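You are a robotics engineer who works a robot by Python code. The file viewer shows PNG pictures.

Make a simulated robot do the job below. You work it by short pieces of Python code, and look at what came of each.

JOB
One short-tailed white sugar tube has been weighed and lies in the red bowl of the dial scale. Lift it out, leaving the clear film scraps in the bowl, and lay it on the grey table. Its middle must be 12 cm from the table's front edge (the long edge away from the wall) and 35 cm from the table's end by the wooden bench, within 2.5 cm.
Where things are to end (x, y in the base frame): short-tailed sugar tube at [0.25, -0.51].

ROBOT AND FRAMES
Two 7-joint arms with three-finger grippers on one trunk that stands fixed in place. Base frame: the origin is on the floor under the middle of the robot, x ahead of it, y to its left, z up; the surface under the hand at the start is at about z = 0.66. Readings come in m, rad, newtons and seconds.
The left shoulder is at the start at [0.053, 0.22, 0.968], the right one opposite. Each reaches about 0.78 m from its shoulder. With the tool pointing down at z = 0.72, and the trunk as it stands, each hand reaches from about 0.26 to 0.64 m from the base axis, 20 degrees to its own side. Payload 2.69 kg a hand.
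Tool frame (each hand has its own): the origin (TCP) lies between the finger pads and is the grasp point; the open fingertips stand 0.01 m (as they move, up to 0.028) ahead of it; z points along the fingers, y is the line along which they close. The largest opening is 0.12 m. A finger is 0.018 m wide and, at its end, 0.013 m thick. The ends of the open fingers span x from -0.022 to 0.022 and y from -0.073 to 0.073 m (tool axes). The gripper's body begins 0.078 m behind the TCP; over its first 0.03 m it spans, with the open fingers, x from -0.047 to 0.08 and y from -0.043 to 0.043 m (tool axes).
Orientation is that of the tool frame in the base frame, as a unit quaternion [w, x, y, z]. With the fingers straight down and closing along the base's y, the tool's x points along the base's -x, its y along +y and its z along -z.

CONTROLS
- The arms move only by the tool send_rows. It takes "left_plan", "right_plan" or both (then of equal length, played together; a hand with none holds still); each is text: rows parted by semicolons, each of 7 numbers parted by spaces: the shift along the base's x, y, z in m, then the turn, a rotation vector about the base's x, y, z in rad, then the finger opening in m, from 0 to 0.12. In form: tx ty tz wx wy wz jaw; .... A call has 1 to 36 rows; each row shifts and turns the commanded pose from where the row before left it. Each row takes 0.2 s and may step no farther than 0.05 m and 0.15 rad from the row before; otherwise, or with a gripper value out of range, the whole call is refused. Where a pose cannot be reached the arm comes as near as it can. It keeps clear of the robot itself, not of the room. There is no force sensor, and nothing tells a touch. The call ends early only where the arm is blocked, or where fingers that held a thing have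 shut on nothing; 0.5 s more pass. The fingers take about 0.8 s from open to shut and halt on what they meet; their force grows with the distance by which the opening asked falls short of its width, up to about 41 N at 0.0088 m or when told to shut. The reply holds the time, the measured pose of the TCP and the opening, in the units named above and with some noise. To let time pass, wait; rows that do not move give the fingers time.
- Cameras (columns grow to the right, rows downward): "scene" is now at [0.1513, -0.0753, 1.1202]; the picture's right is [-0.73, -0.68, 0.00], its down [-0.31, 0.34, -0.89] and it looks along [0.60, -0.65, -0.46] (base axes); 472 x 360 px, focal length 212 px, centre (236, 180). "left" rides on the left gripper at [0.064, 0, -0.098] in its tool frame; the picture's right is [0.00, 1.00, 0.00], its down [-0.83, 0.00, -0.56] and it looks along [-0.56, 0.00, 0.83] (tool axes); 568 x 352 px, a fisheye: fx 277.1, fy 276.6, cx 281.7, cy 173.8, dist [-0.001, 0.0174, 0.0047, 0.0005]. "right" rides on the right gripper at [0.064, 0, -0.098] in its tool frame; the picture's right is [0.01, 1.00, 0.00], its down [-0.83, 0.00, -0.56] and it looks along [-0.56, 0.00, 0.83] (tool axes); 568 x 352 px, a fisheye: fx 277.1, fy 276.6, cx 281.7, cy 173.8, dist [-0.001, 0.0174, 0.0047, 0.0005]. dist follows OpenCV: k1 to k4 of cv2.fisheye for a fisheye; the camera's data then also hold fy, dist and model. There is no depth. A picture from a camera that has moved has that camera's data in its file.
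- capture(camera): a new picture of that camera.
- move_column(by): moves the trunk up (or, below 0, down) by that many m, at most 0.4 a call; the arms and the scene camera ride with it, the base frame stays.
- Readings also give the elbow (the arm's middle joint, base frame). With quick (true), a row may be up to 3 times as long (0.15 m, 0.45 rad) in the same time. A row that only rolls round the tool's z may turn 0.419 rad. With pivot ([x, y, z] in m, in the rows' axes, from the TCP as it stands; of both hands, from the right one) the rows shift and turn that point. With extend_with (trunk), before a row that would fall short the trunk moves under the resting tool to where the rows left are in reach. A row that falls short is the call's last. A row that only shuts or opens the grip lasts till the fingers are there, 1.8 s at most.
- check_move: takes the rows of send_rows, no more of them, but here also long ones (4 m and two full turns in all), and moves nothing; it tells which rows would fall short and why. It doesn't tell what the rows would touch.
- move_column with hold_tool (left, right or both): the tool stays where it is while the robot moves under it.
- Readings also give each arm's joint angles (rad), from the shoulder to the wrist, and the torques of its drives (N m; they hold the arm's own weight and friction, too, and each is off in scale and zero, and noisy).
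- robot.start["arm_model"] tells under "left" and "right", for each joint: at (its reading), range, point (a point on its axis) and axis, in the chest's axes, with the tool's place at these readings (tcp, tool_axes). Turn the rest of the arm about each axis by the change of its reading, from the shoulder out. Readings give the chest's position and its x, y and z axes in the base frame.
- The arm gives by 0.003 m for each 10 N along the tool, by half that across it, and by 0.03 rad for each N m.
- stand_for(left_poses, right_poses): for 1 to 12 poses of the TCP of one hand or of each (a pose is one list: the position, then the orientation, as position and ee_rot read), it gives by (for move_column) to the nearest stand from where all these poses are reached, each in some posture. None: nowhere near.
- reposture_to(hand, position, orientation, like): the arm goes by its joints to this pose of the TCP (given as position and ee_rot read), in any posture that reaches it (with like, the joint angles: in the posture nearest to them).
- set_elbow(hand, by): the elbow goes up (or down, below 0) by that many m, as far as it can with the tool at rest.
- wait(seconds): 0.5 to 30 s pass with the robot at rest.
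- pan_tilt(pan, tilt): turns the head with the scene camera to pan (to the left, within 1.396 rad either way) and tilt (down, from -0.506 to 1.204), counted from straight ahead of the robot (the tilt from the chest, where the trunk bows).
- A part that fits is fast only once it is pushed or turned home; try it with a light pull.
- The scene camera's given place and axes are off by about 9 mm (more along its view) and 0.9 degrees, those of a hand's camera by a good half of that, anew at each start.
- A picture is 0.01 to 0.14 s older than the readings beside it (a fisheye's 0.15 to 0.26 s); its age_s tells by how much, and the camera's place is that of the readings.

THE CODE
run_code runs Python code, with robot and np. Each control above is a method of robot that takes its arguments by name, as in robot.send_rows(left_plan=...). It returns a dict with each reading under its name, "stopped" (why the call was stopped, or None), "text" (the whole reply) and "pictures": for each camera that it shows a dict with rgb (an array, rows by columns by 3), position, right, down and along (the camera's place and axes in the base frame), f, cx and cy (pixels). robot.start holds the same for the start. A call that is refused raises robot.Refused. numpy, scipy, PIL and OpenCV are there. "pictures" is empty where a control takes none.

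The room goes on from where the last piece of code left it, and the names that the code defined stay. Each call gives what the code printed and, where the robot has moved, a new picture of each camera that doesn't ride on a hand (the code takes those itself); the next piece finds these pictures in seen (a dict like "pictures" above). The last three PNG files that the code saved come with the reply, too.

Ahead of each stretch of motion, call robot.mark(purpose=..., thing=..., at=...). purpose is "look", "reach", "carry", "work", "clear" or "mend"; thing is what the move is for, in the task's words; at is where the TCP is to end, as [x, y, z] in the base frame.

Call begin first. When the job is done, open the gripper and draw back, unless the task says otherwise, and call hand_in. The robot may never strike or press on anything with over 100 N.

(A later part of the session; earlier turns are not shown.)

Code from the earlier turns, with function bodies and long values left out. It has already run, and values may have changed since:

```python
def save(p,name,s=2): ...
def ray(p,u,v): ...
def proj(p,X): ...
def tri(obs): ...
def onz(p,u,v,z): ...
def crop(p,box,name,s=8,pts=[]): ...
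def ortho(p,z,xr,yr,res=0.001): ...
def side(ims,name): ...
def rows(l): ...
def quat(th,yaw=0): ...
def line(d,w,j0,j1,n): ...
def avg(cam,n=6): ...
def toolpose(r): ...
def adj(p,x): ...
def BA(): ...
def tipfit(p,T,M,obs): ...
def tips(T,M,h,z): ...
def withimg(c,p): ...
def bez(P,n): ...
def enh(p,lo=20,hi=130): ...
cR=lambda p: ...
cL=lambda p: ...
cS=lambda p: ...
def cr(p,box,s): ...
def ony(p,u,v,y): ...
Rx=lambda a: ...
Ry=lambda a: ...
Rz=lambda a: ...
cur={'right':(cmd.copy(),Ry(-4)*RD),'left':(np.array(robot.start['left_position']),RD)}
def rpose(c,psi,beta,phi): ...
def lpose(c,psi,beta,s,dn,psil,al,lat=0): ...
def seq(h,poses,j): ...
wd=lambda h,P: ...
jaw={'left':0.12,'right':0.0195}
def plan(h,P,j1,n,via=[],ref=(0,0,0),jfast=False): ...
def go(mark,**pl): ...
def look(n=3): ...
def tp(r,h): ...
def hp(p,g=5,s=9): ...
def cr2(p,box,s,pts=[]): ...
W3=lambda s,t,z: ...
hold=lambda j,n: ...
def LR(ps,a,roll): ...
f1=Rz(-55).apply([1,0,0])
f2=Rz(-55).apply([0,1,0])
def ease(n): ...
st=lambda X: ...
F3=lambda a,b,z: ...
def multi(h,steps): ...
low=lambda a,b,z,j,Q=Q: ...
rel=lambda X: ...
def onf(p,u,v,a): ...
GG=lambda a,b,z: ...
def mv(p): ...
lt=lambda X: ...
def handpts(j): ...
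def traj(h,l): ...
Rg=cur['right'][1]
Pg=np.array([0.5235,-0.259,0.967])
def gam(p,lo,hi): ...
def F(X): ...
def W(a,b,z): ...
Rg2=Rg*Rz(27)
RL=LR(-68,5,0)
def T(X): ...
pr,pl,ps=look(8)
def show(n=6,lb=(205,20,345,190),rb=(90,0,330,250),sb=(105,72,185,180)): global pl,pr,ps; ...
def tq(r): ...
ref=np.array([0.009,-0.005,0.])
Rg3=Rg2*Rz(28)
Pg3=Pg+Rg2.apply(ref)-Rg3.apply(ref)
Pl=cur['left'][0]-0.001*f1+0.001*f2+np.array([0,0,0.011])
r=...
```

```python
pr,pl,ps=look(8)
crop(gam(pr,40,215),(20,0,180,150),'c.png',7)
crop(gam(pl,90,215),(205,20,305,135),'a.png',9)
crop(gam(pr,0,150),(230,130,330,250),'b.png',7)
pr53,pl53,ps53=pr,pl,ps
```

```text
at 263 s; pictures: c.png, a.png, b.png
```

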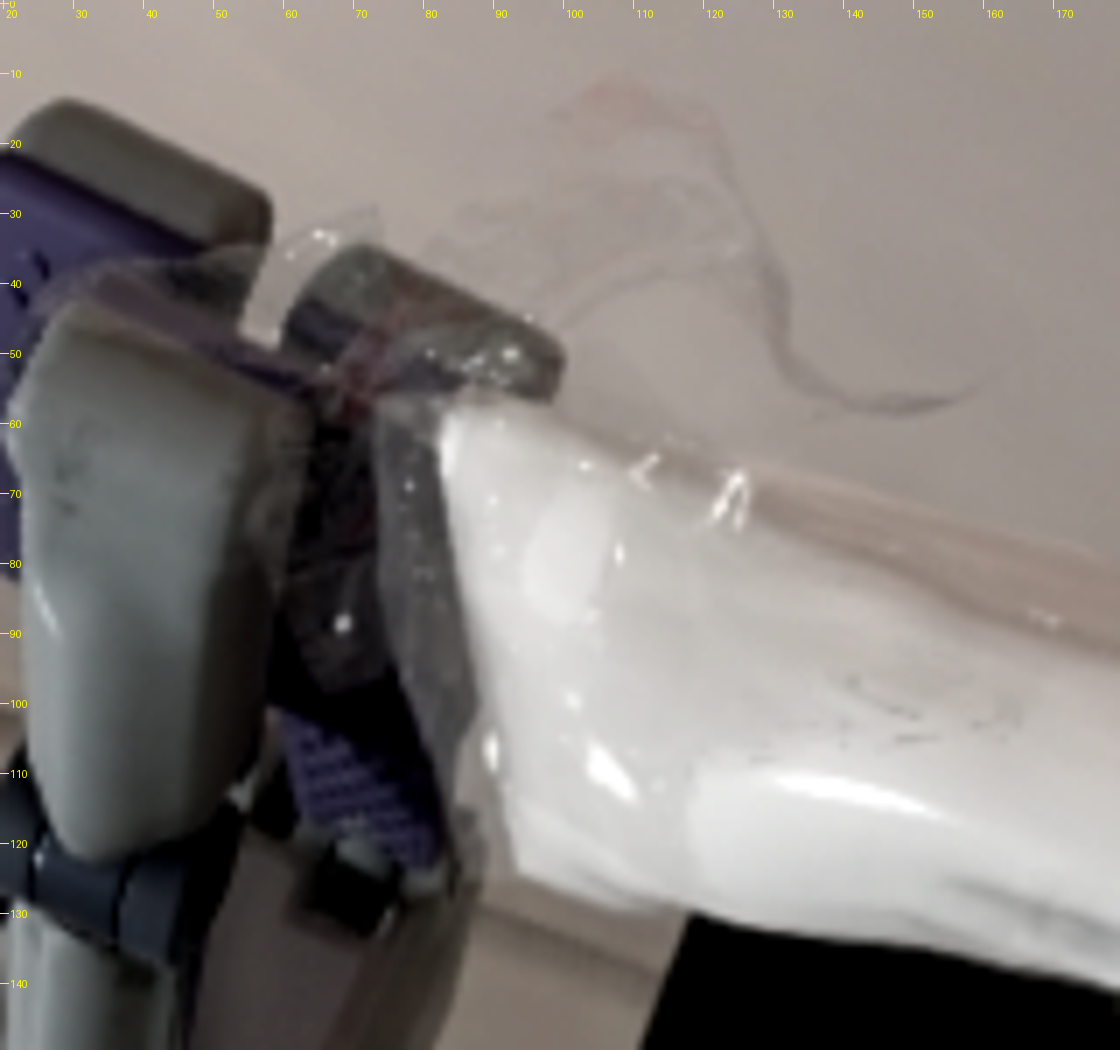

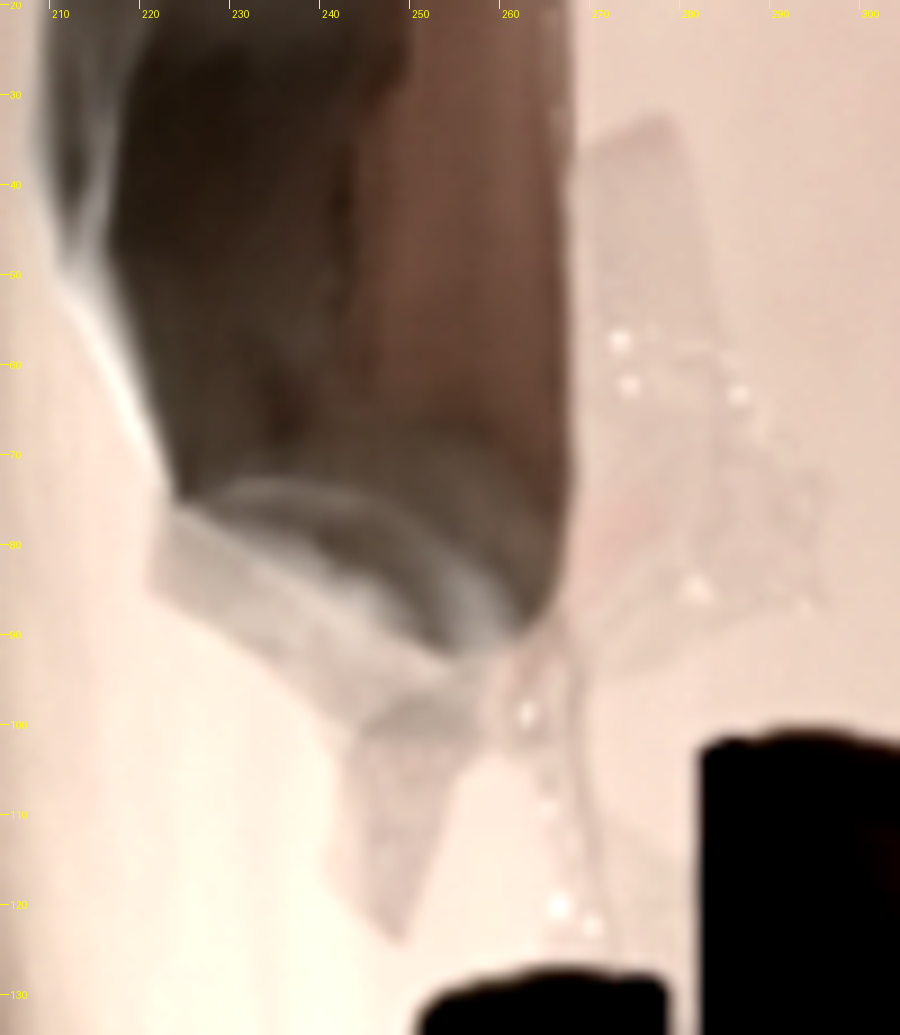

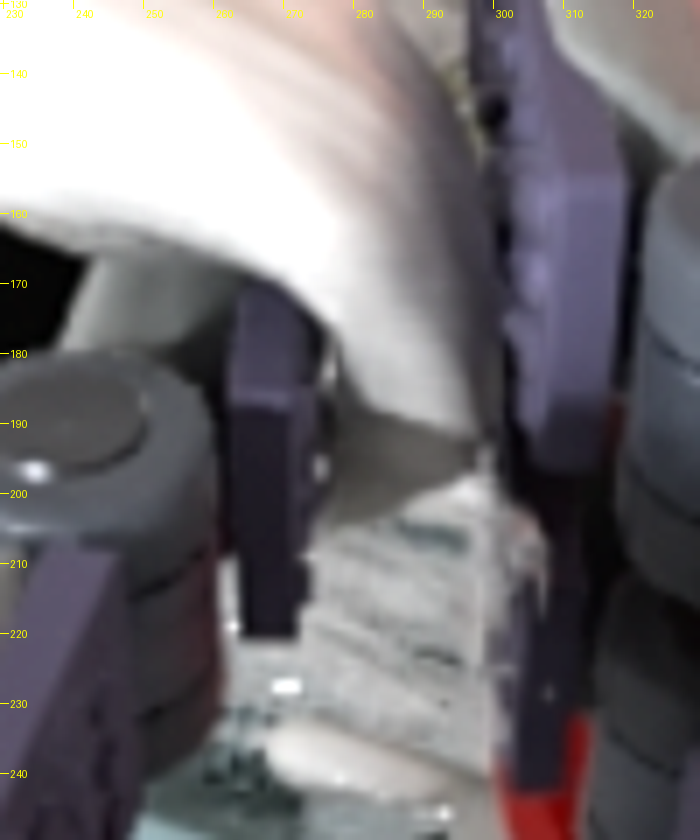

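```python
for nm,obs in dict(near=[(ps,128,114),(pl,224,75),(pr,93,124)],far=[(ps,135,103),(pl,257,92),(pr,83,59)],Dtip=[(pl,249,124),(ps,140,100)],Dtip2=[(pl,249,124),(pr,73,30)],Dtip3=[(pl,241,117),(pr,57,80)],
    horn=[(pr,160,54),(pl,278,32)],Ac=[(pl,296,87),(pr,105,12)],Dlow=[(pr,192,110),(ps,155,131)],loop=[(pr,120,115),(ps,147,120)]).items():
    X,e=tri(obs); print(nm,X,F(X),e,[proj(p,X).round(0) for p in (pr,pl,ps)])
Pm,Rm=tp(r,'left'); X=Pm+Rm@[0.009,0,0.026]; print(F(X),[proj(p,X).round(0) for p in (pr,pl,ps)])
crop(hp(ps,8,4),(112,80,160,130),'b.png',18)
crop(hp(pr,7,5),(15,0,175,150),'c.png',7)
```

```text
near [ 0.5171 -0.2141  1.0558] [-0.0405  0.0205  1.0558] [array([-0.5,  0.8]), array([-6.8,  1.1]), array([ 0.3, -5.4])] [array([ 93., 118.]), array([217.,  76.]), array([128., 115.])]
far [ 0.5374 -0.2362  1.0689] [-0.0107  0.0245  1.0689] [array([-0.9,  0.5]), array([-4.8,  0.9]), array([ 0.9, -4.6])] [array([84., 55.]), array([252.,  93.]), array([134., 104.])]
Dtip [ 0.5344 -0.2426  1.0802] [-0.0072  0.0183  1.0802] [array([ -5.1, -11.7]), array([-2.7, -3.8])] [array([56., 45.]), array([244., 112.]), array([137.,  96.])]
Dtip2 [ 0.5401 -0.2399  1.082 ] [-0.0061  0.0246  1.082 ] [array([ 7.1, -8.4]), array([-12.5,   4.9])] [array([61., 35.]), array([256., 116.]), array([134.,  95.])]
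Dtip3 [ 0.5269 -0.2239  1.0778] [-0.0268  0.0229  1.0778] [array([-2.6,  2.4]), array([ 2.9, -1.7])] [array([60., 78.]), array([238., 119.]), array([128.,  99.])]
horn [ 0.5517 -0.2371  1.0382] [-0.0018  0.0357  1.0382] [array([-1.6, -0.7]), array([ 0.1, -1.7])] [array([158.,  53.]), array([278.,  30.]), array([135., 121.])]
Ac [ 0.5606 -0.2367  1.0693] [0.003  0.0432 1.0693] [array([-1.3,  2.7]), array([3.4, 0. ])] [array([108.,  12.]), array([295.,  90.]), array([129., 102.])]
Dlow [ 0.5264 -0.2597  1.0187] [0.0022 0.002  1.0187] [array([-3.9, -3.1]), array([0.4, 1. ])] [array([188., 107.]), array([217.,  -2.]), array([155., 132.])]
loop [ 0.5176 -0.2441  1.0425] [-0.0156  0.0037  1.0425] [array([-2. , -1.3]), array([0.1, 0.6])] [array([118., 114.]), array([206.,  42.]), array([147., 121.])]
[-0.0175  0.0358  1.083 ] [array([66., 45.]), array([271., 125.]), array([123.,  95.])]
at 263 s; pictures: b.png, c.png
```

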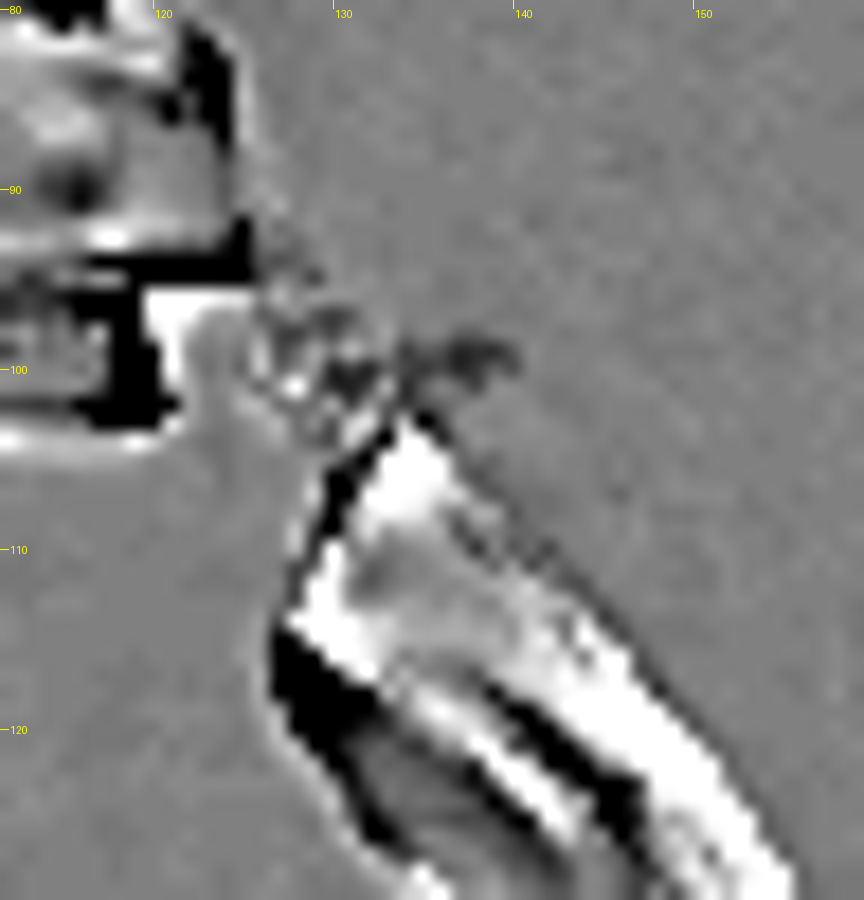

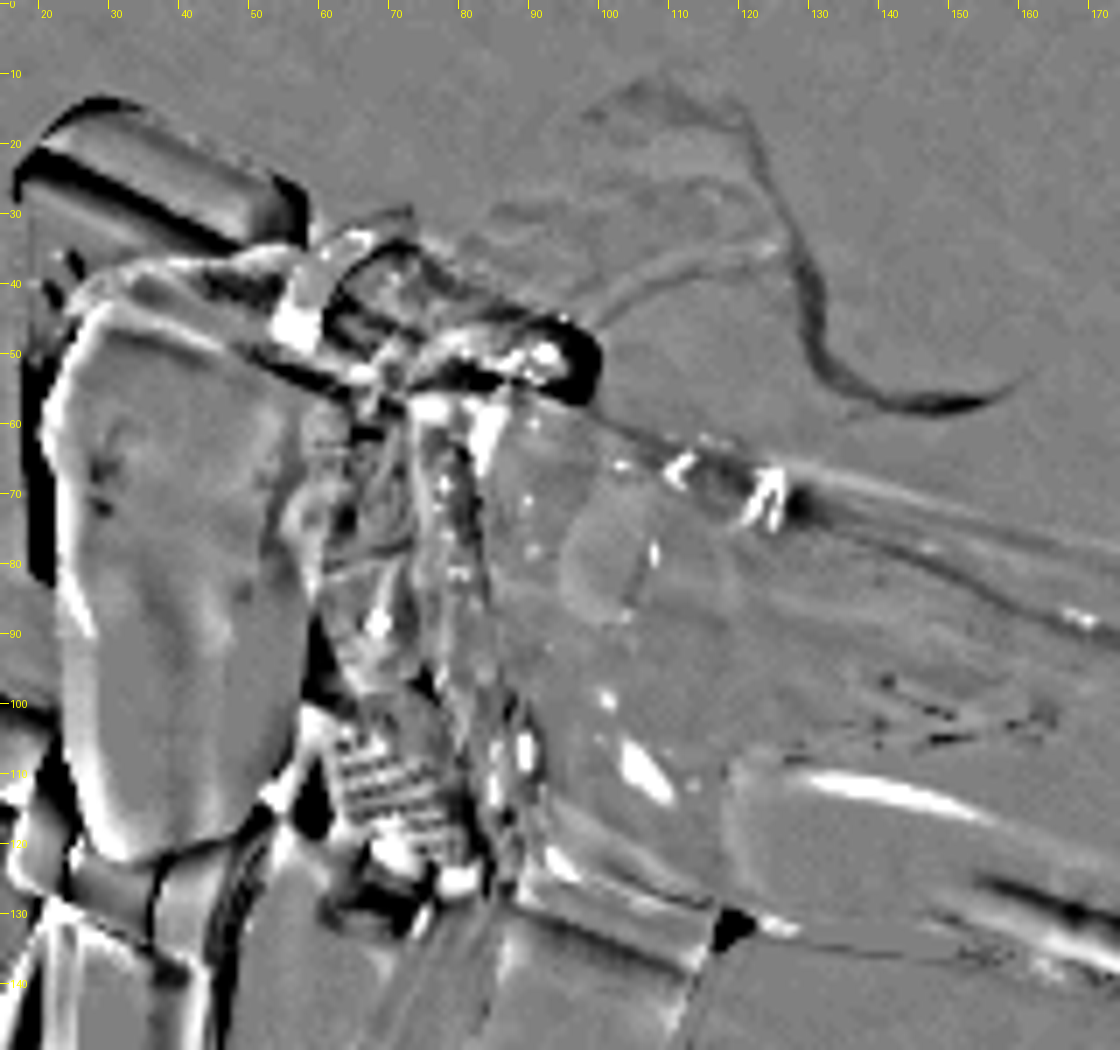

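```python
P1=cur['left'][0]+0.012*f1-0.032*f2+np.array([0,0,0.003]); P2=P1+np.array([0,0,-0.019])
lr=multi('left',[((P1,RL),0,6)])+hold(0,3)
sv=cur['left']; cur['left']=(P1,RL); lr+=plan('left',(P2,RL),0,5); cur['left']=sv
rr=plan('right',(Pg,Rg),0.0089,9,ref=ref)
for i,j in zip((5,6,7,8),(0.02,0.035,0.05,0.055)): rr[i][6]=j
rr+=hold(0.055,5)
r=go(dict(purpose='mend',thing='short-tailed sugar tube',at=list(Pg)),left=lr,right=rr); tq(r); show(4,rb=(180,0,420,260),sb=(115,80,195,188))
```

```text
every row is in reach
left [ 0.5137 -0.2285  1.0777] [0.5133, -0.2276, 1.0791] [0.56, 0.411, 0.612, -0.378] 0.0011 [2.011, 0.01, 2.094, 1.377, -1.951, -0.606, 0.208]
right [ 0.5235 -0.259   0.967 ] [0.5236, -0.2575, 0.9664] [-0.231, 0.734, 0.306, 0.561] 0.0548 [2.833, -0.145, -0.878, 1.881, 1.937, -1.749, 0.862]
stopped None 267.9 [0.0352, 0.0002, 0.9748]
{'left_joint torques': [15.24, 0.4, 7.74, 1.4, -0.11, 1.67, 0.04], 'right_joint torques': [11.78, -0.74, -3.69, -4.45, 0.59, -1.1, 0.08]}
at 268 s; pictures: scene, a.png, c.png, b.png
```

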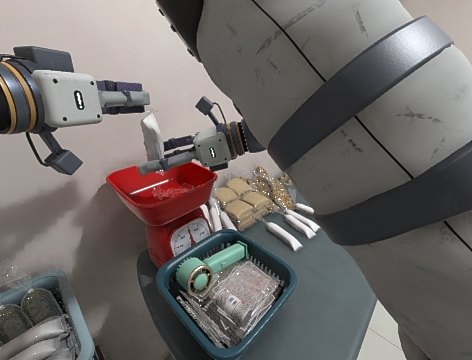

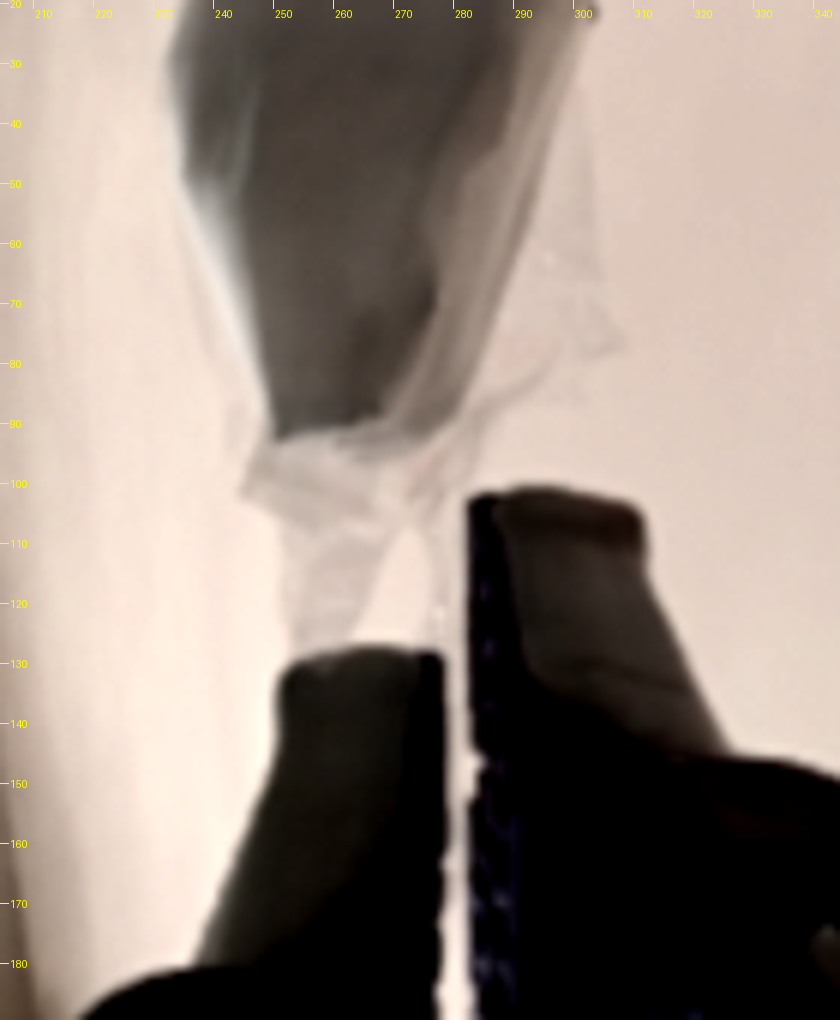

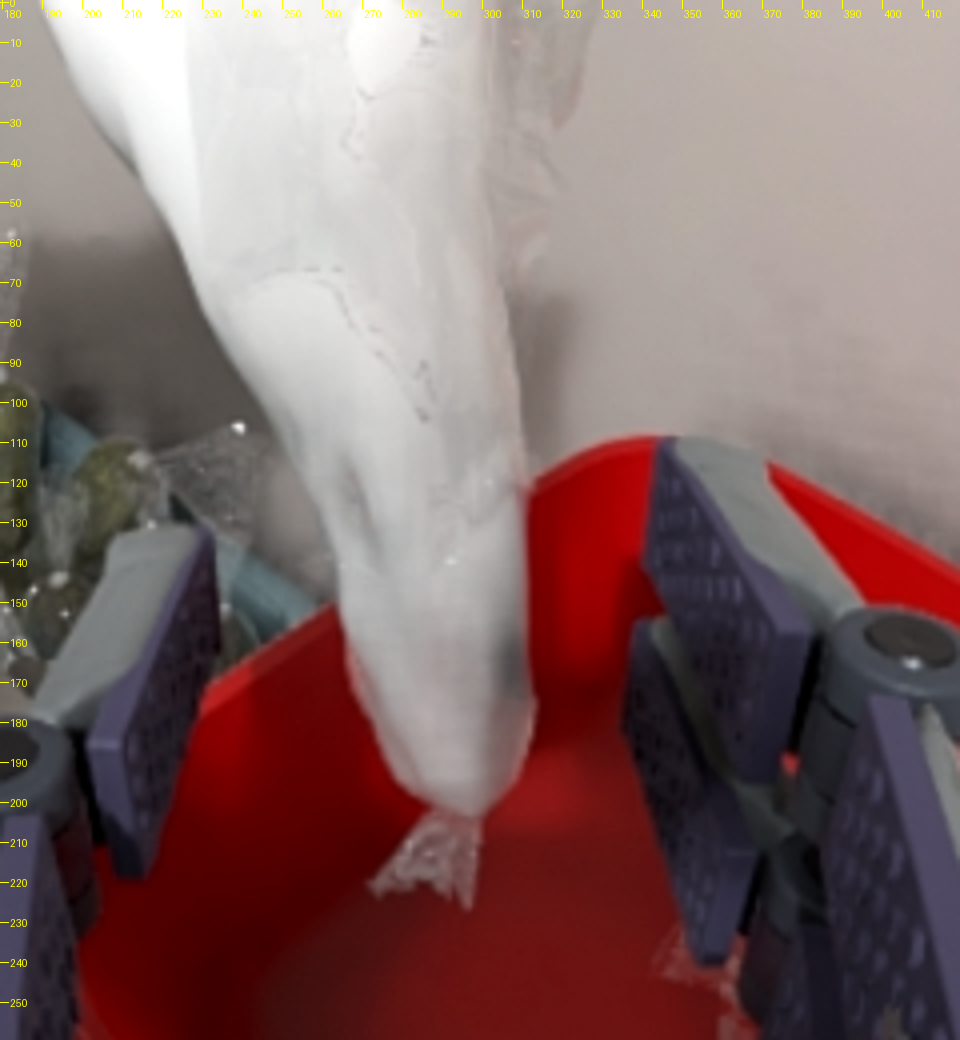

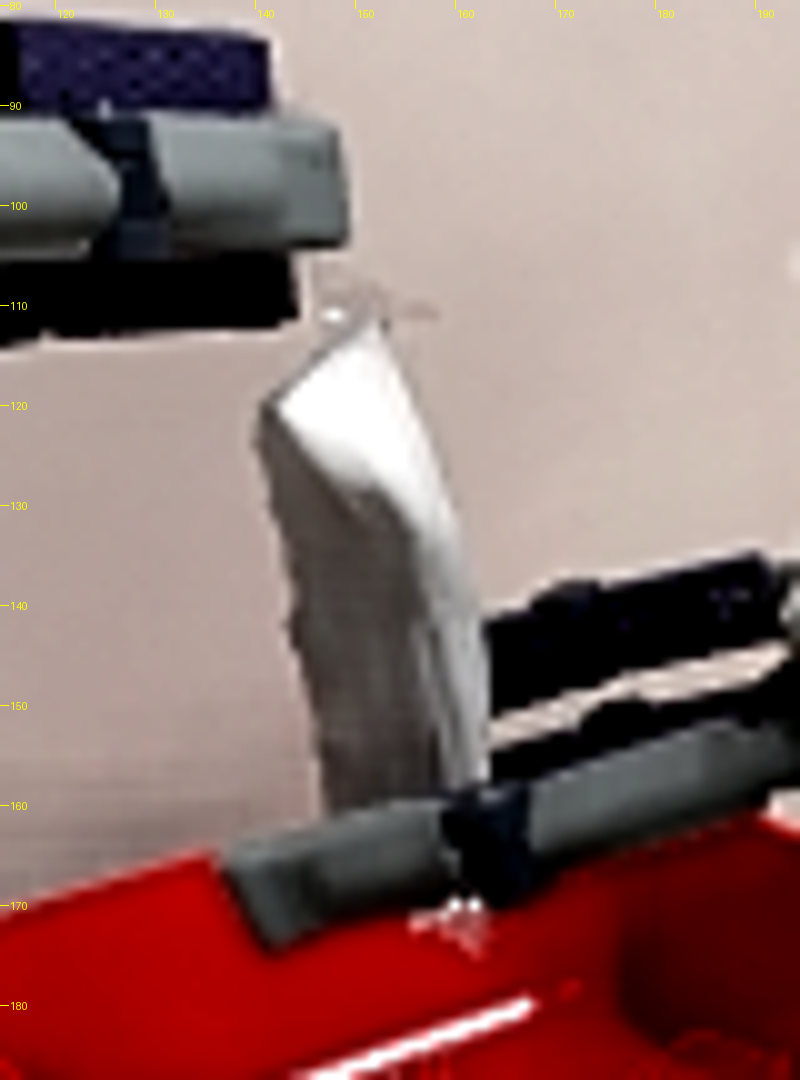

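```python
print(tri([(pr,293,204),(ps,160,170)]),tri([(pr,286,150),(ps,154,152)]))
Pg=np.array([0.5268,-0.2570,0.976]); Rg3=Rg*Rz(40); Pg3=Pg+Rg.apply(ref)-Rg3.apply(ref)
rr=plan('right',(Pg,Rg),0.03,4)+hold(0.018,1)+hold(0.008,4)
sv=(cur['right'],jaw['right']); cur['right']=(Pg,Rg); jaw['right']=0.008
rr+=plan('right',(Pg3,Rg3),0.008,4,ref=ref); cur['right'],jaw['right']=sv
d=np.array([0,0,1.])-0.12*f1; d/=np.linalg.norm(d)
lr=hold(0,len(rr))+[list(d*0.04)+[0,0,0,0]]; rr+=hold(0.008,1)
r=go(dict(purpose='mend',thing='clear film scraps',at=list(cur['left'][0]+d*0.04)),left=lr,right=rr); tq(r); show(2,rb=(60,0,340,260),sb=(105,50,195,188))
```

```text
(array([ 0.5273, -0.2586,  0.9414]), [array([-0.1, -4.1]), array([1. , 0.5])]) (array([ 0.5265, -0.2532,  0.9789]), [array([ 0.1, -8.7]), array([1.6, 1.3])])
every row is in reach
Traceback (most recent call last):
  File "code101", line 8, in <module>
    r=go(dict(purpose='mend',thing='clear film scraps',at=list(cur['left'][0]+d*0.04)),left=lr,right=rr); tq(r); show(2,rb=(60,0,340,260),sb=(105,50,195,188))
  File "code28", line 12, in go
    robot.mark(**mark); r=robot.send_rows(**kw)
                          ~~~~~~~~~~~~~~~^^^^^^
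Refused: row 11 steps farther than a row can; nothing moved
at 270 s; pictures: scene
```

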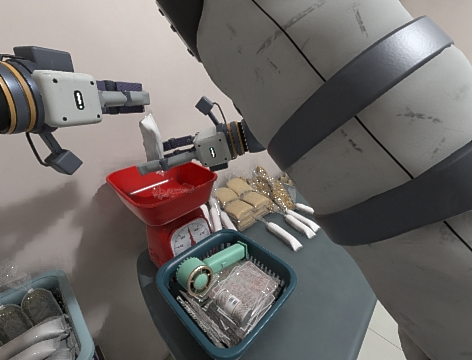

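```python
Pg=np.array([0.5258,-0.2580,0.979]); Rg3=Rg*Rz(40)
rr=plan('right',(Pg,Rg),0.03,4)+hold(0.018,1)+hold(0.008,4)
sv=(cur['right'],jaw['right']); cur['right']=(Pg,Rg); jaw['right']=0.008
rr+=plan('right',(Pg,Rg3),0.008,4); cur['right'],jaw['right']=sv
lr=hold(0,len(rr))+[list(d*0.04)+[0,0,0,0]]; rr+=hold(0.008,1)
r=go(dict(purpose='mend',thing='clear film scraps',at=list(cur['left'][0]+d*0.04)),left=lr,right=rr); tq(r); show(2,rb=(60,0,340,260),sb=(105,50,195,188))
```

```text
every row is in reach
left [ 0.511  -0.2246  1.1175] [0.5113, -0.2223, 1.1195] [0.559, 0.412, 0.613, -0.378] 0.0011 [2.108, 0.003, 2.119, 1.318, -1.855, -0.646, 0.18]
right [ 0.5258 -0.258   0.979 ] [0.526, -0.2599, 0.9783] [-0.411, 0.794, 0.033, 0.447] 0.0018 [2.906, -0.105, -0.822, 1.862, 1.874, -1.67, 1.583]
stopped None 276.8 [0.0353, 0.0002, 0.9747]
{'left_joint torques': [14.48, 1.28, 7.13, 1.43, -0.21, 1.65, 0.1], 'right_joint torques': [11.8, -1.61, -3.23, -4.77, 0.68, -1.13, 0.04]}
at 277 s; pictures: scene, a.png, c.png, b.png
```

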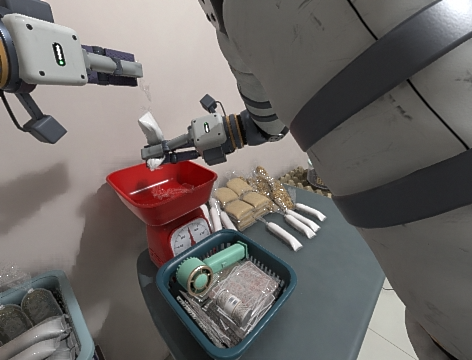

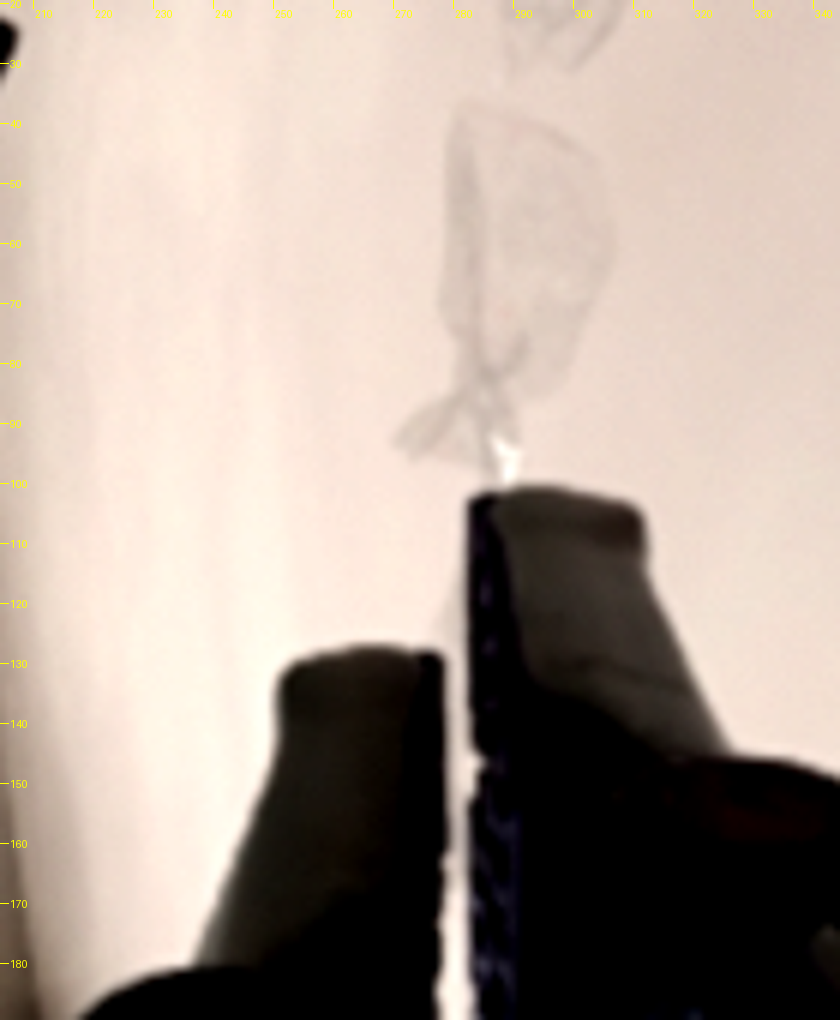

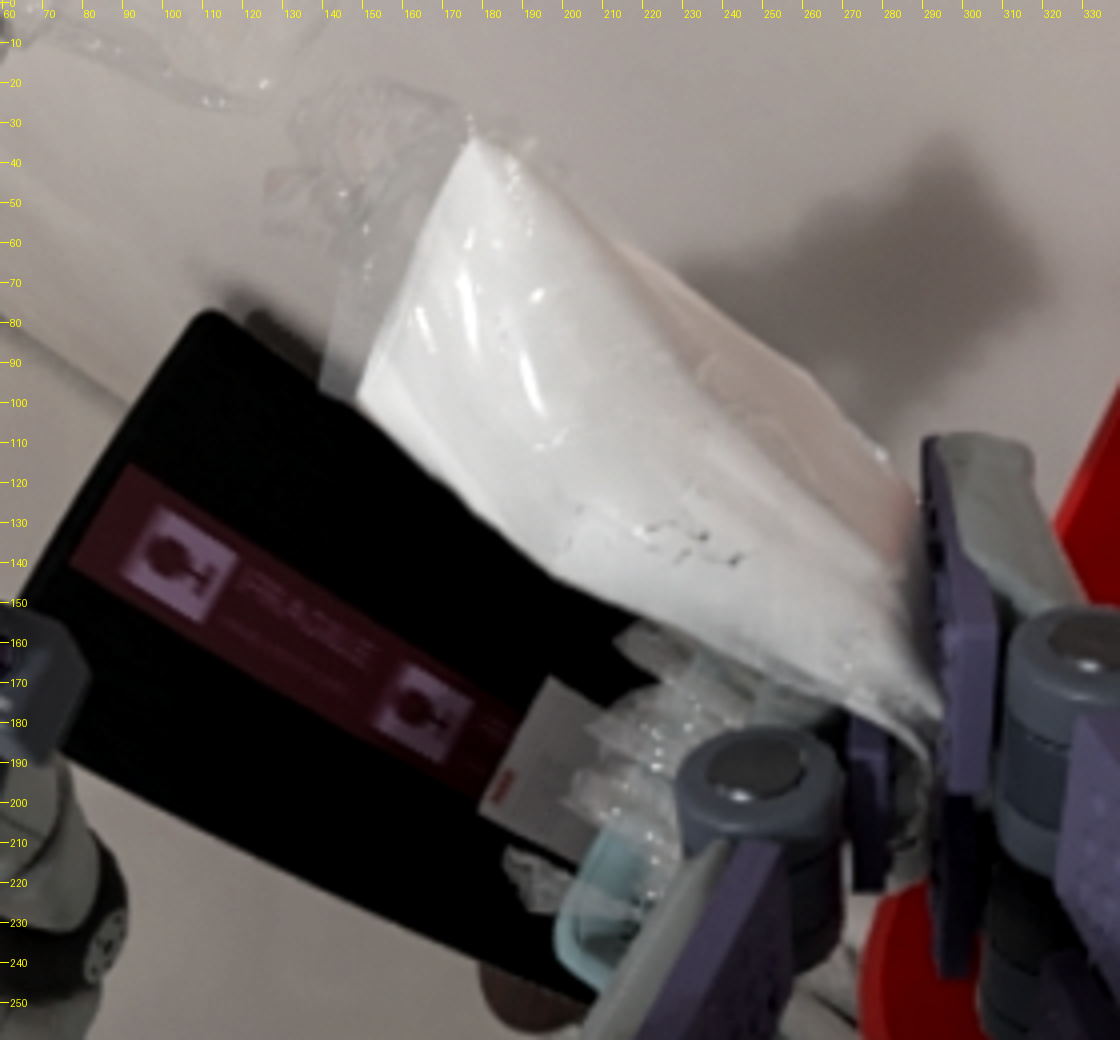

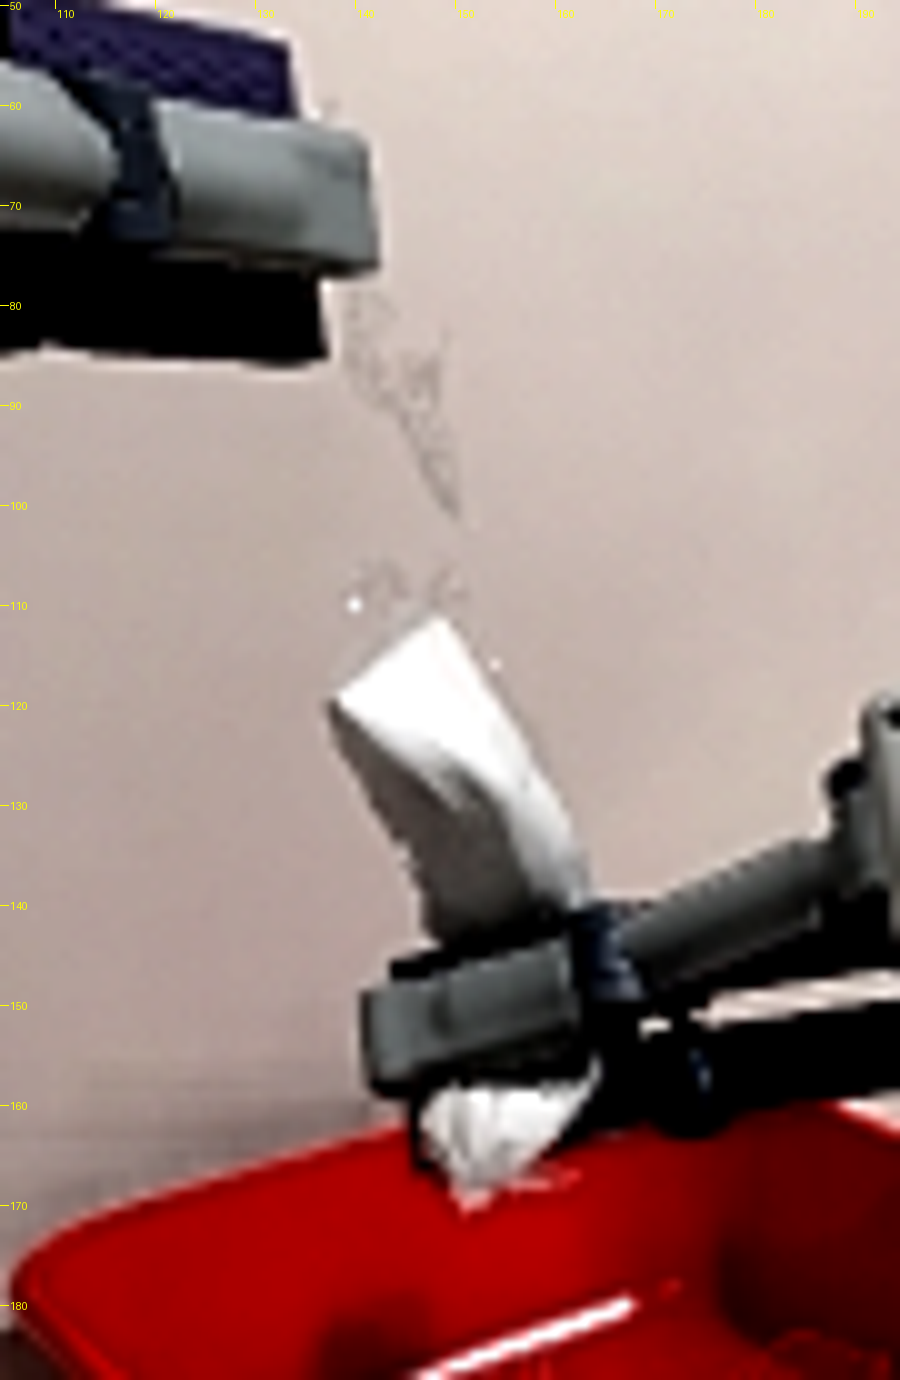

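```python
from scipy.spatial import cKDTree
def clear(lr,rr,tube=True):
    out=[]
    tb=np.array([[x,-0.75*x+y,z] for x in np.arange(0,.065,.01) for y in (-.018,.012) for z in (-.01,.025)])
    for (p,Q,j),(p2,Q2,j2) in zip(traj('left',lr),traj('right',rr)):
        A=p+Q.apply(handpts(j)); B=p2+Q2.apply(handpts(j2)); C=p2+Q2.apply(tb)
        inb=(A[:,0]>0.46)&(A[:,0]<0.685)&(A[:,1]<-0.185)&(A[:,1]>-0.395)
        out.append((cKDTree(B).query(A)[0].min(),cKDTree(C).query(A)[0].min(),A[inb,2].min() if inb.any() else 9,A[:,2].min(),A[:,0].max(),B[:,2].min()))
    print(np.round(out,3))
RL2=LR(-52,27,0); PL2=np.array([0.584,-0.265,0.938])-RL2.apply([0,0,0.022]); print(wd('left',(PL2,RL2)))
PR2=Pg-Rg.apply([0,0,0.045])
lr=plan('left',(PL2,RL2),0,12,via=[np.array([0.575,-0.215,1.10])]); rr=plan('right',(PR2,Rg3),0.008,6)+hold(0.008,6)
clear(lr,rr); print(robot.check_move(left_plan=rows(lr),right_plan=rows(rr))['text'])
```

```text
0.5132117566187125
[[0.076 0.026 1.092 1.04  0.546 0.941]
 [0.083 0.024 1.087 1.038 0.555 0.943]
 [0.08  0.017 1.076 1.032 0.569 0.946]
 [0.07  0.011 1.058 1.02  0.583 0.949]
 [0.059 0.017 1.036 1.005 0.593 0.951]
 [0.046 0.025 1.014 0.99  0.6   0.951]
 [0.038 0.031 0.992 0.974 0.604 0.951]
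 [0.037 0.036 0.969 0.957 0.607 0.951]
 [0.037 0.038 0.947 0.94  0.609 0.951]
 [0.034 0.032 0.931 0.928 0.609 0.951]
 [0.027 0.029 0.92  0.92  0.61  0.951]
 [0.024 0.027 0.917 0.917 0.61  0.951]]
every row is in reach
at 279 s; pictures: scene
```

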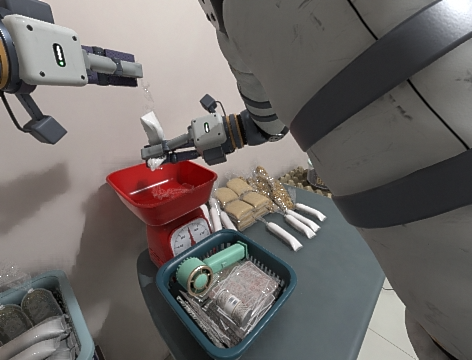

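```python
PR2=Pg-Rg.apply([0,0,0.055]); PL2=PL2+np.array([0,0,0.004])
lr=plan('left',(PL2,RL2),0,12,via=[np.array([0.585,-0.195,1.125])]); rr=plan('right',(PR2,Rg3),0.008,6)+hold(0.008,6)
lr+=hold(0.025,1); rr+=hold(0.008,1)
clear(lr,rr)
r=go(dict(purpose='mend',thing='clear film scraps',at=list(PL2)),left=lr,right=rr)
pr,pl,ps=look(4)
save(pr,'R55.png',2); save(pl,'L55.png',2); crop(ps,(100,90,230,220),'S55.png',8)
```

```text
[[0.078 0.027 1.093 1.041 0.546 0.941]
 [0.09  0.03  1.092 1.043 0.556 0.943]
 [0.09  0.028 1.086 1.041 0.573 0.947]
 [0.085 0.027 1.068 1.03  0.589 0.951]
 [0.075 0.038 1.045 1.014 0.599 0.953]
 [0.065 0.043 1.022 0.997 0.605 0.954]
 [0.055 0.046 0.998 0.98  0.608 0.954]
 [0.052 0.049 0.975 0.963 0.61  0.954]
 [0.05  0.044 0.952 0.945 0.611 0.954]
 [0.043 0.038 0.935 0.932 0.61  0.954]
 [0.035 0.034 0.924 0.924 0.61  0.954]
 [0.032 0.033 0.921 0.921 0.61  0.954]
 [0.032 0.033 0.921 0.921 0.62  0.954]]
every row is in reach
left [ 0.5719 -0.2496  0.952 ] [0.5718, -0.2491, 0.9526] [0.469, 0.374, 0.766, -0.23] 0.0252 [2.066, -0.188, 1.883, 1.037, -2.084, -0.803, 0.408]
right [ 0.4882 -0.2956  0.9932] [0.4872, -0.2955, 0.9933] [-0.41, 0.794, 0.034, 0.448] 0.0018 [2.955, -0.038, -0.934, 1.901, 1.758, -1.766, 1.543]
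stopped None 284.5 [0.0351, 0.0002, 0.9751]
at 285 s; pictures: scene, R55.png, L55.png, S55.png
```

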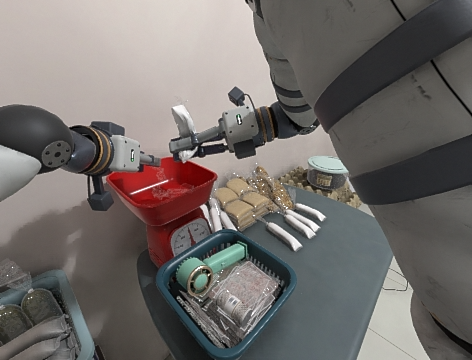

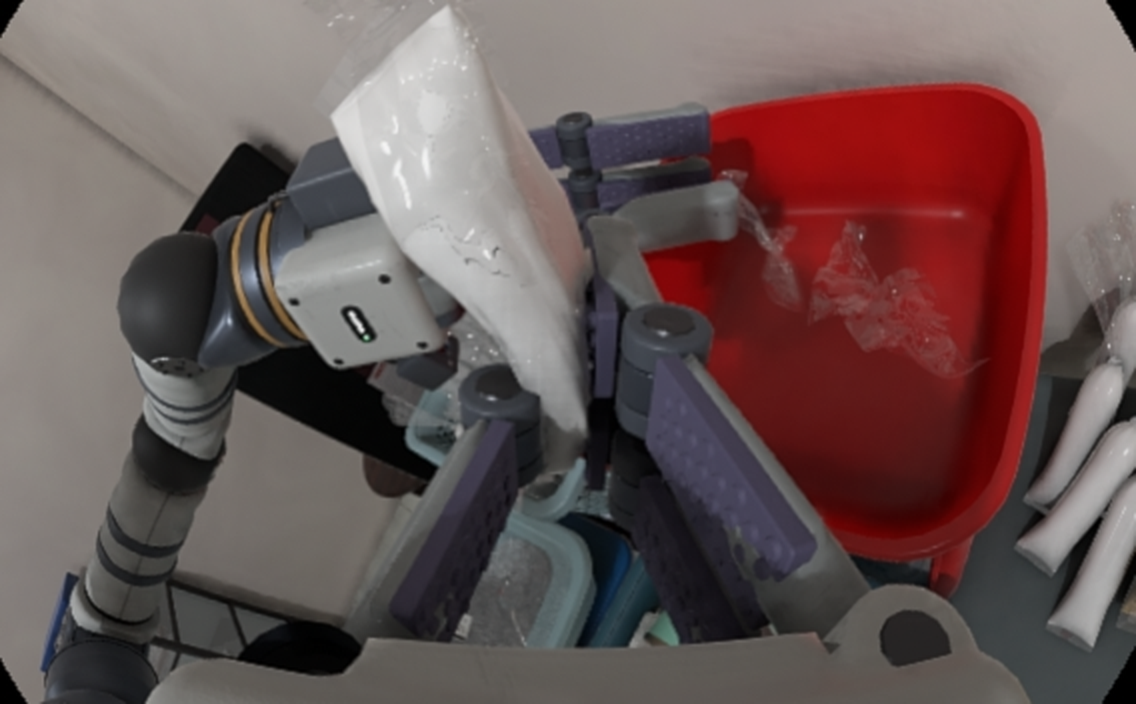

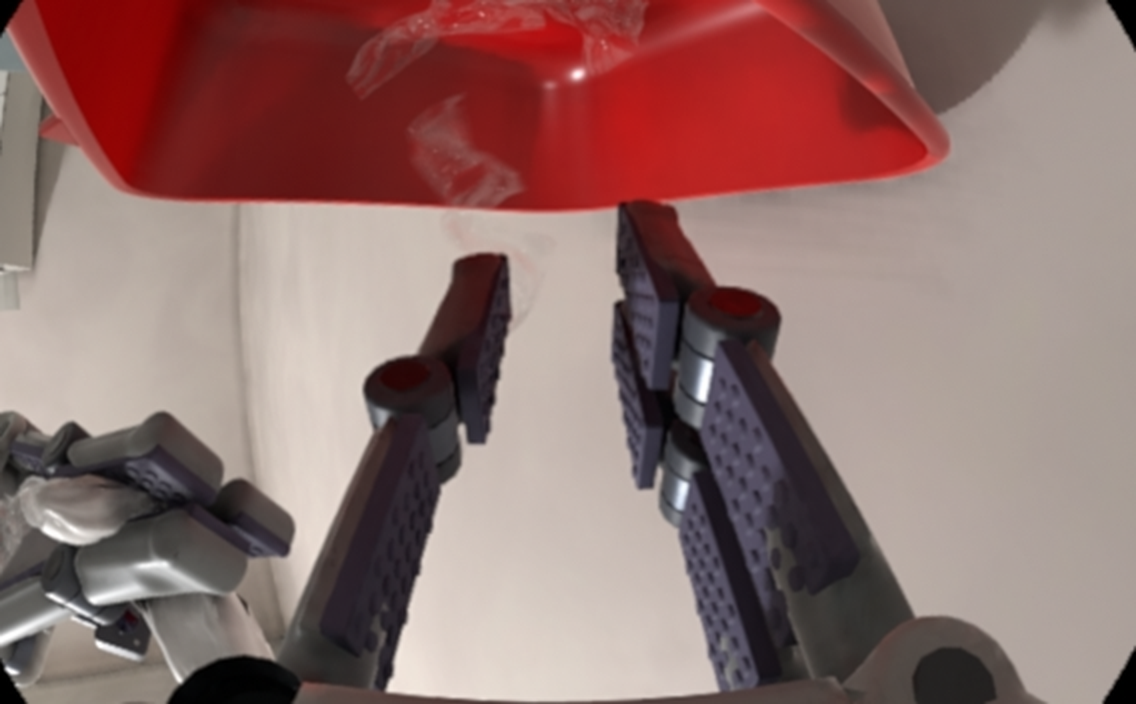

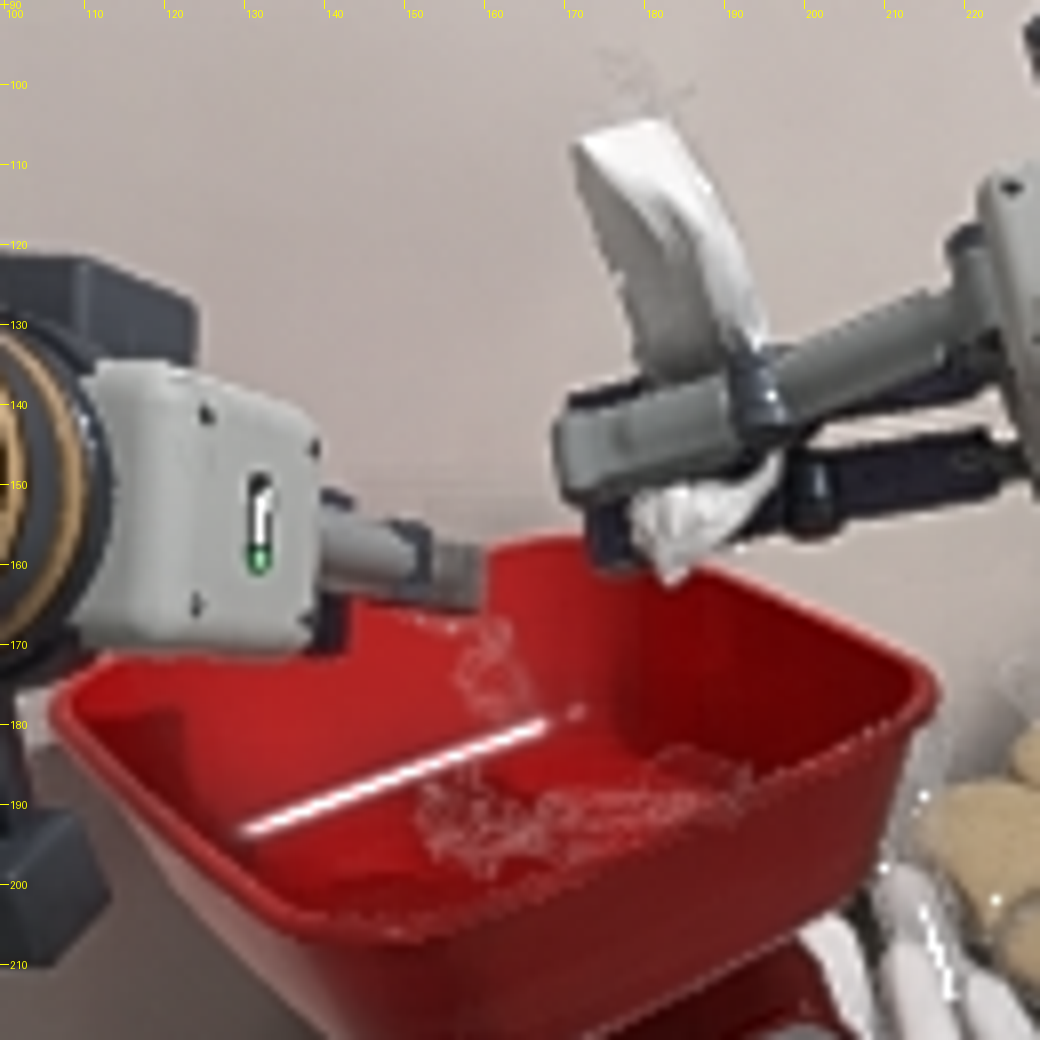

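```python
crop(gam(pl,20,215),(200,30,290,180),'a.png',7); crop(gam(pr,0,150),(330,60,420,170),'c.png',9)
for ro in (-80,80):
    R3=LR(-52,27,ro); print(ro,(PL2+R3.apply([0.075,0,-0.1])).round(3),R3.apply([0,1,0]).round(2))
    lr=plan('left',(PL2,R3),0.03,5); clear(lr,hold(0.0112,5))
print(r['text'])
```

```text
-80 [ 0.455 -0.22   0.986] [-0.14  0.46 -0.88]
[[0.033 0.033 0.917 0.917 0.62  0.953]
 [0.033 0.038 0.908 0.908 0.62  0.953]
 [0.026 0.035 0.903 0.903 0.613 0.953]
 [0.032 0.032 0.903 0.903 0.604 0.953]
 [0.035 0.033 0.904 0.904 0.602 0.953]]
80 [ 0.572 -0.129  0.986] [ 0.41 -0.25  0.88]
[[0.029 0.034 0.922 0.92  0.618 0.953]
 [0.03  0.033 0.919 0.919 0.618 0.953]
 [0.027 0.036 0.91  0.91  0.622 0.953]
 [0.031 0.033 0.907 0.907 0.619 0.953]
 [0.031 0.033 0.906 0.906 0.617 0.953]]
time: 284.5
left_position: [0.5718, -0.2491, 0.9526]
left_ee_rot: [0.469, 0.374, 0.766, -0.23]
left_gripper_width: 0.0252
left_joint angles: [2.066, -0.188, 1.883, 1.037, -2.084, -0.803, 0.408]
left_joint torques: [15.41, 0.33, 6.86, 1.36, -0.41, 1.25, 0.07]
left_elbow: [0.3364, 0.141, 0.9824]
right_position: [0.4872, -0.2955, 0.9933]
right_ee_rot: [-0.41, 0.794, 0.034, 0.448]
right_gripper_width: 0.0018
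right_joint angles: [2.955, -0.038, -0.934, 1.901, 1.758, -1.766, 1.543]
right_joint torques: [10.77, -2.1, -2.82, -4.86, 0.62, -1.18, 0.12]
right_elbow: [0.2457, -0.2317, 1.1908]
left joints allow a turn about the tool's z of: [3.491, -2.793]
right joints allow a turn about the tool's z of: [1.396, -4.538]
trunk travel left (down, up): [-0.339, 0.099]
chest position: [0.0351, 0.0002, 0.9751]
chest axes: [[0.891, 0.0, -0.4539], [0.0, 1.0, 0.0], [0.4539, 0.0, 0.891]]
head pan, tilt: [-0.822, 0.476]
at 285 s; pictures: a.png, c.png
```

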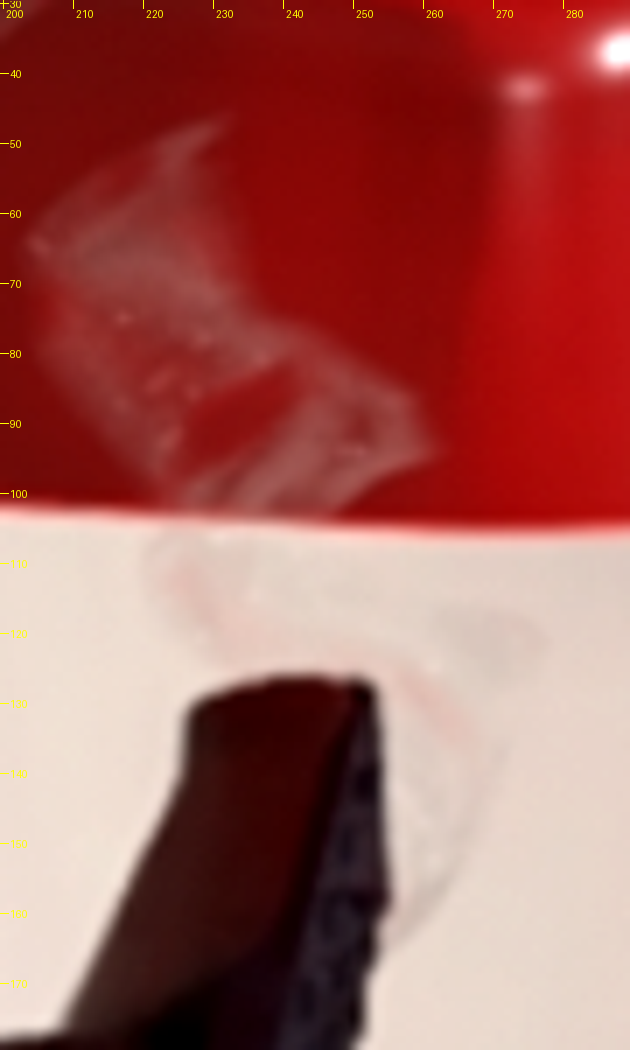

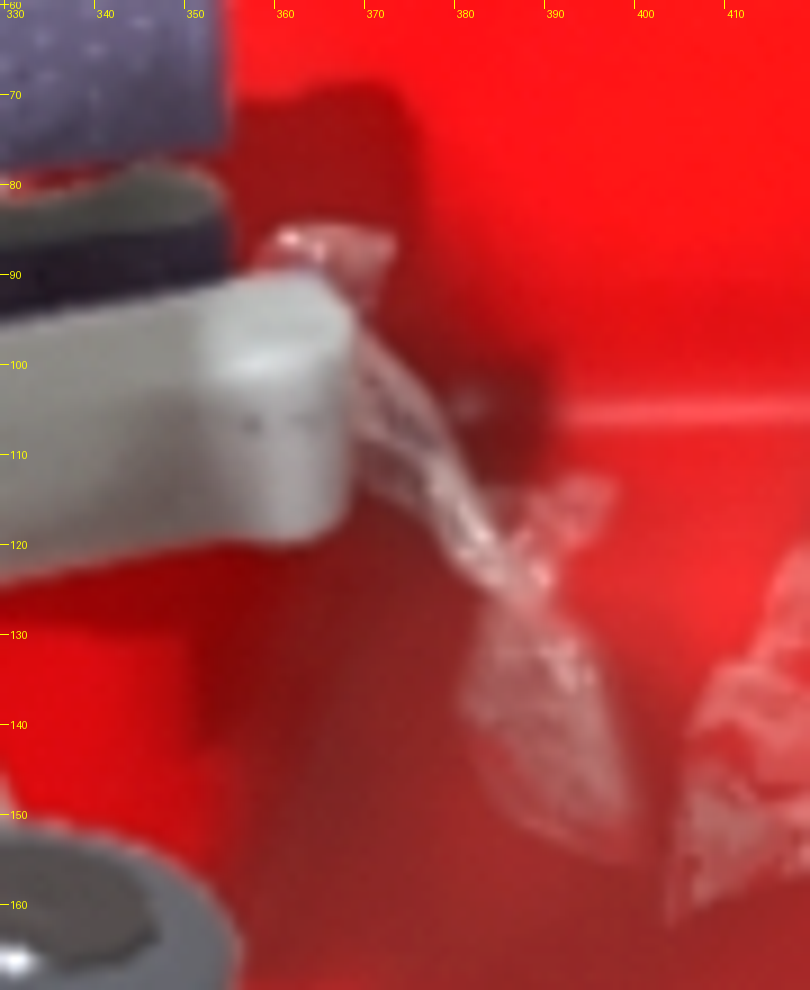

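```python
RL3=LR(-52,27,-70)
lr=plan('left',(PL2,RL3),0.04,5)
r=go(dict(purpose='mend',thing='clear film scraps',at=list(PL2)),left=lr,right=hold(0.0112,5))
pr,pl,ps=look(3)
save(pr,'R56.png',2); save(pl,'L56.png',2); crop(ps,(100,90,230,220),'S56.png',8)
```

```text
every row is in reach
left [ 0.5719 -0.2496  0.952 ] [0.5716, -0.2489, 0.9523] [0.253, -0.132, 0.843, -0.456] 0.0384 [1.981, -0.222, 2.032, 1.038, -2.203, -0.885, 1.559]
right [ 0.4882 -0.2956  0.9932] [0.4872, -0.2954, 0.9933] [-0.411, 0.793, 0.035, 0.448] 0.0116 [2.955, -0.037, -0.934, 1.901, 1.759, -1.766, 1.543]
stopped None 288.4 [0.035, 0.0002, 0.9751]
at 289 s; pictures: scene, R56.png, L56.png, S56.png
```

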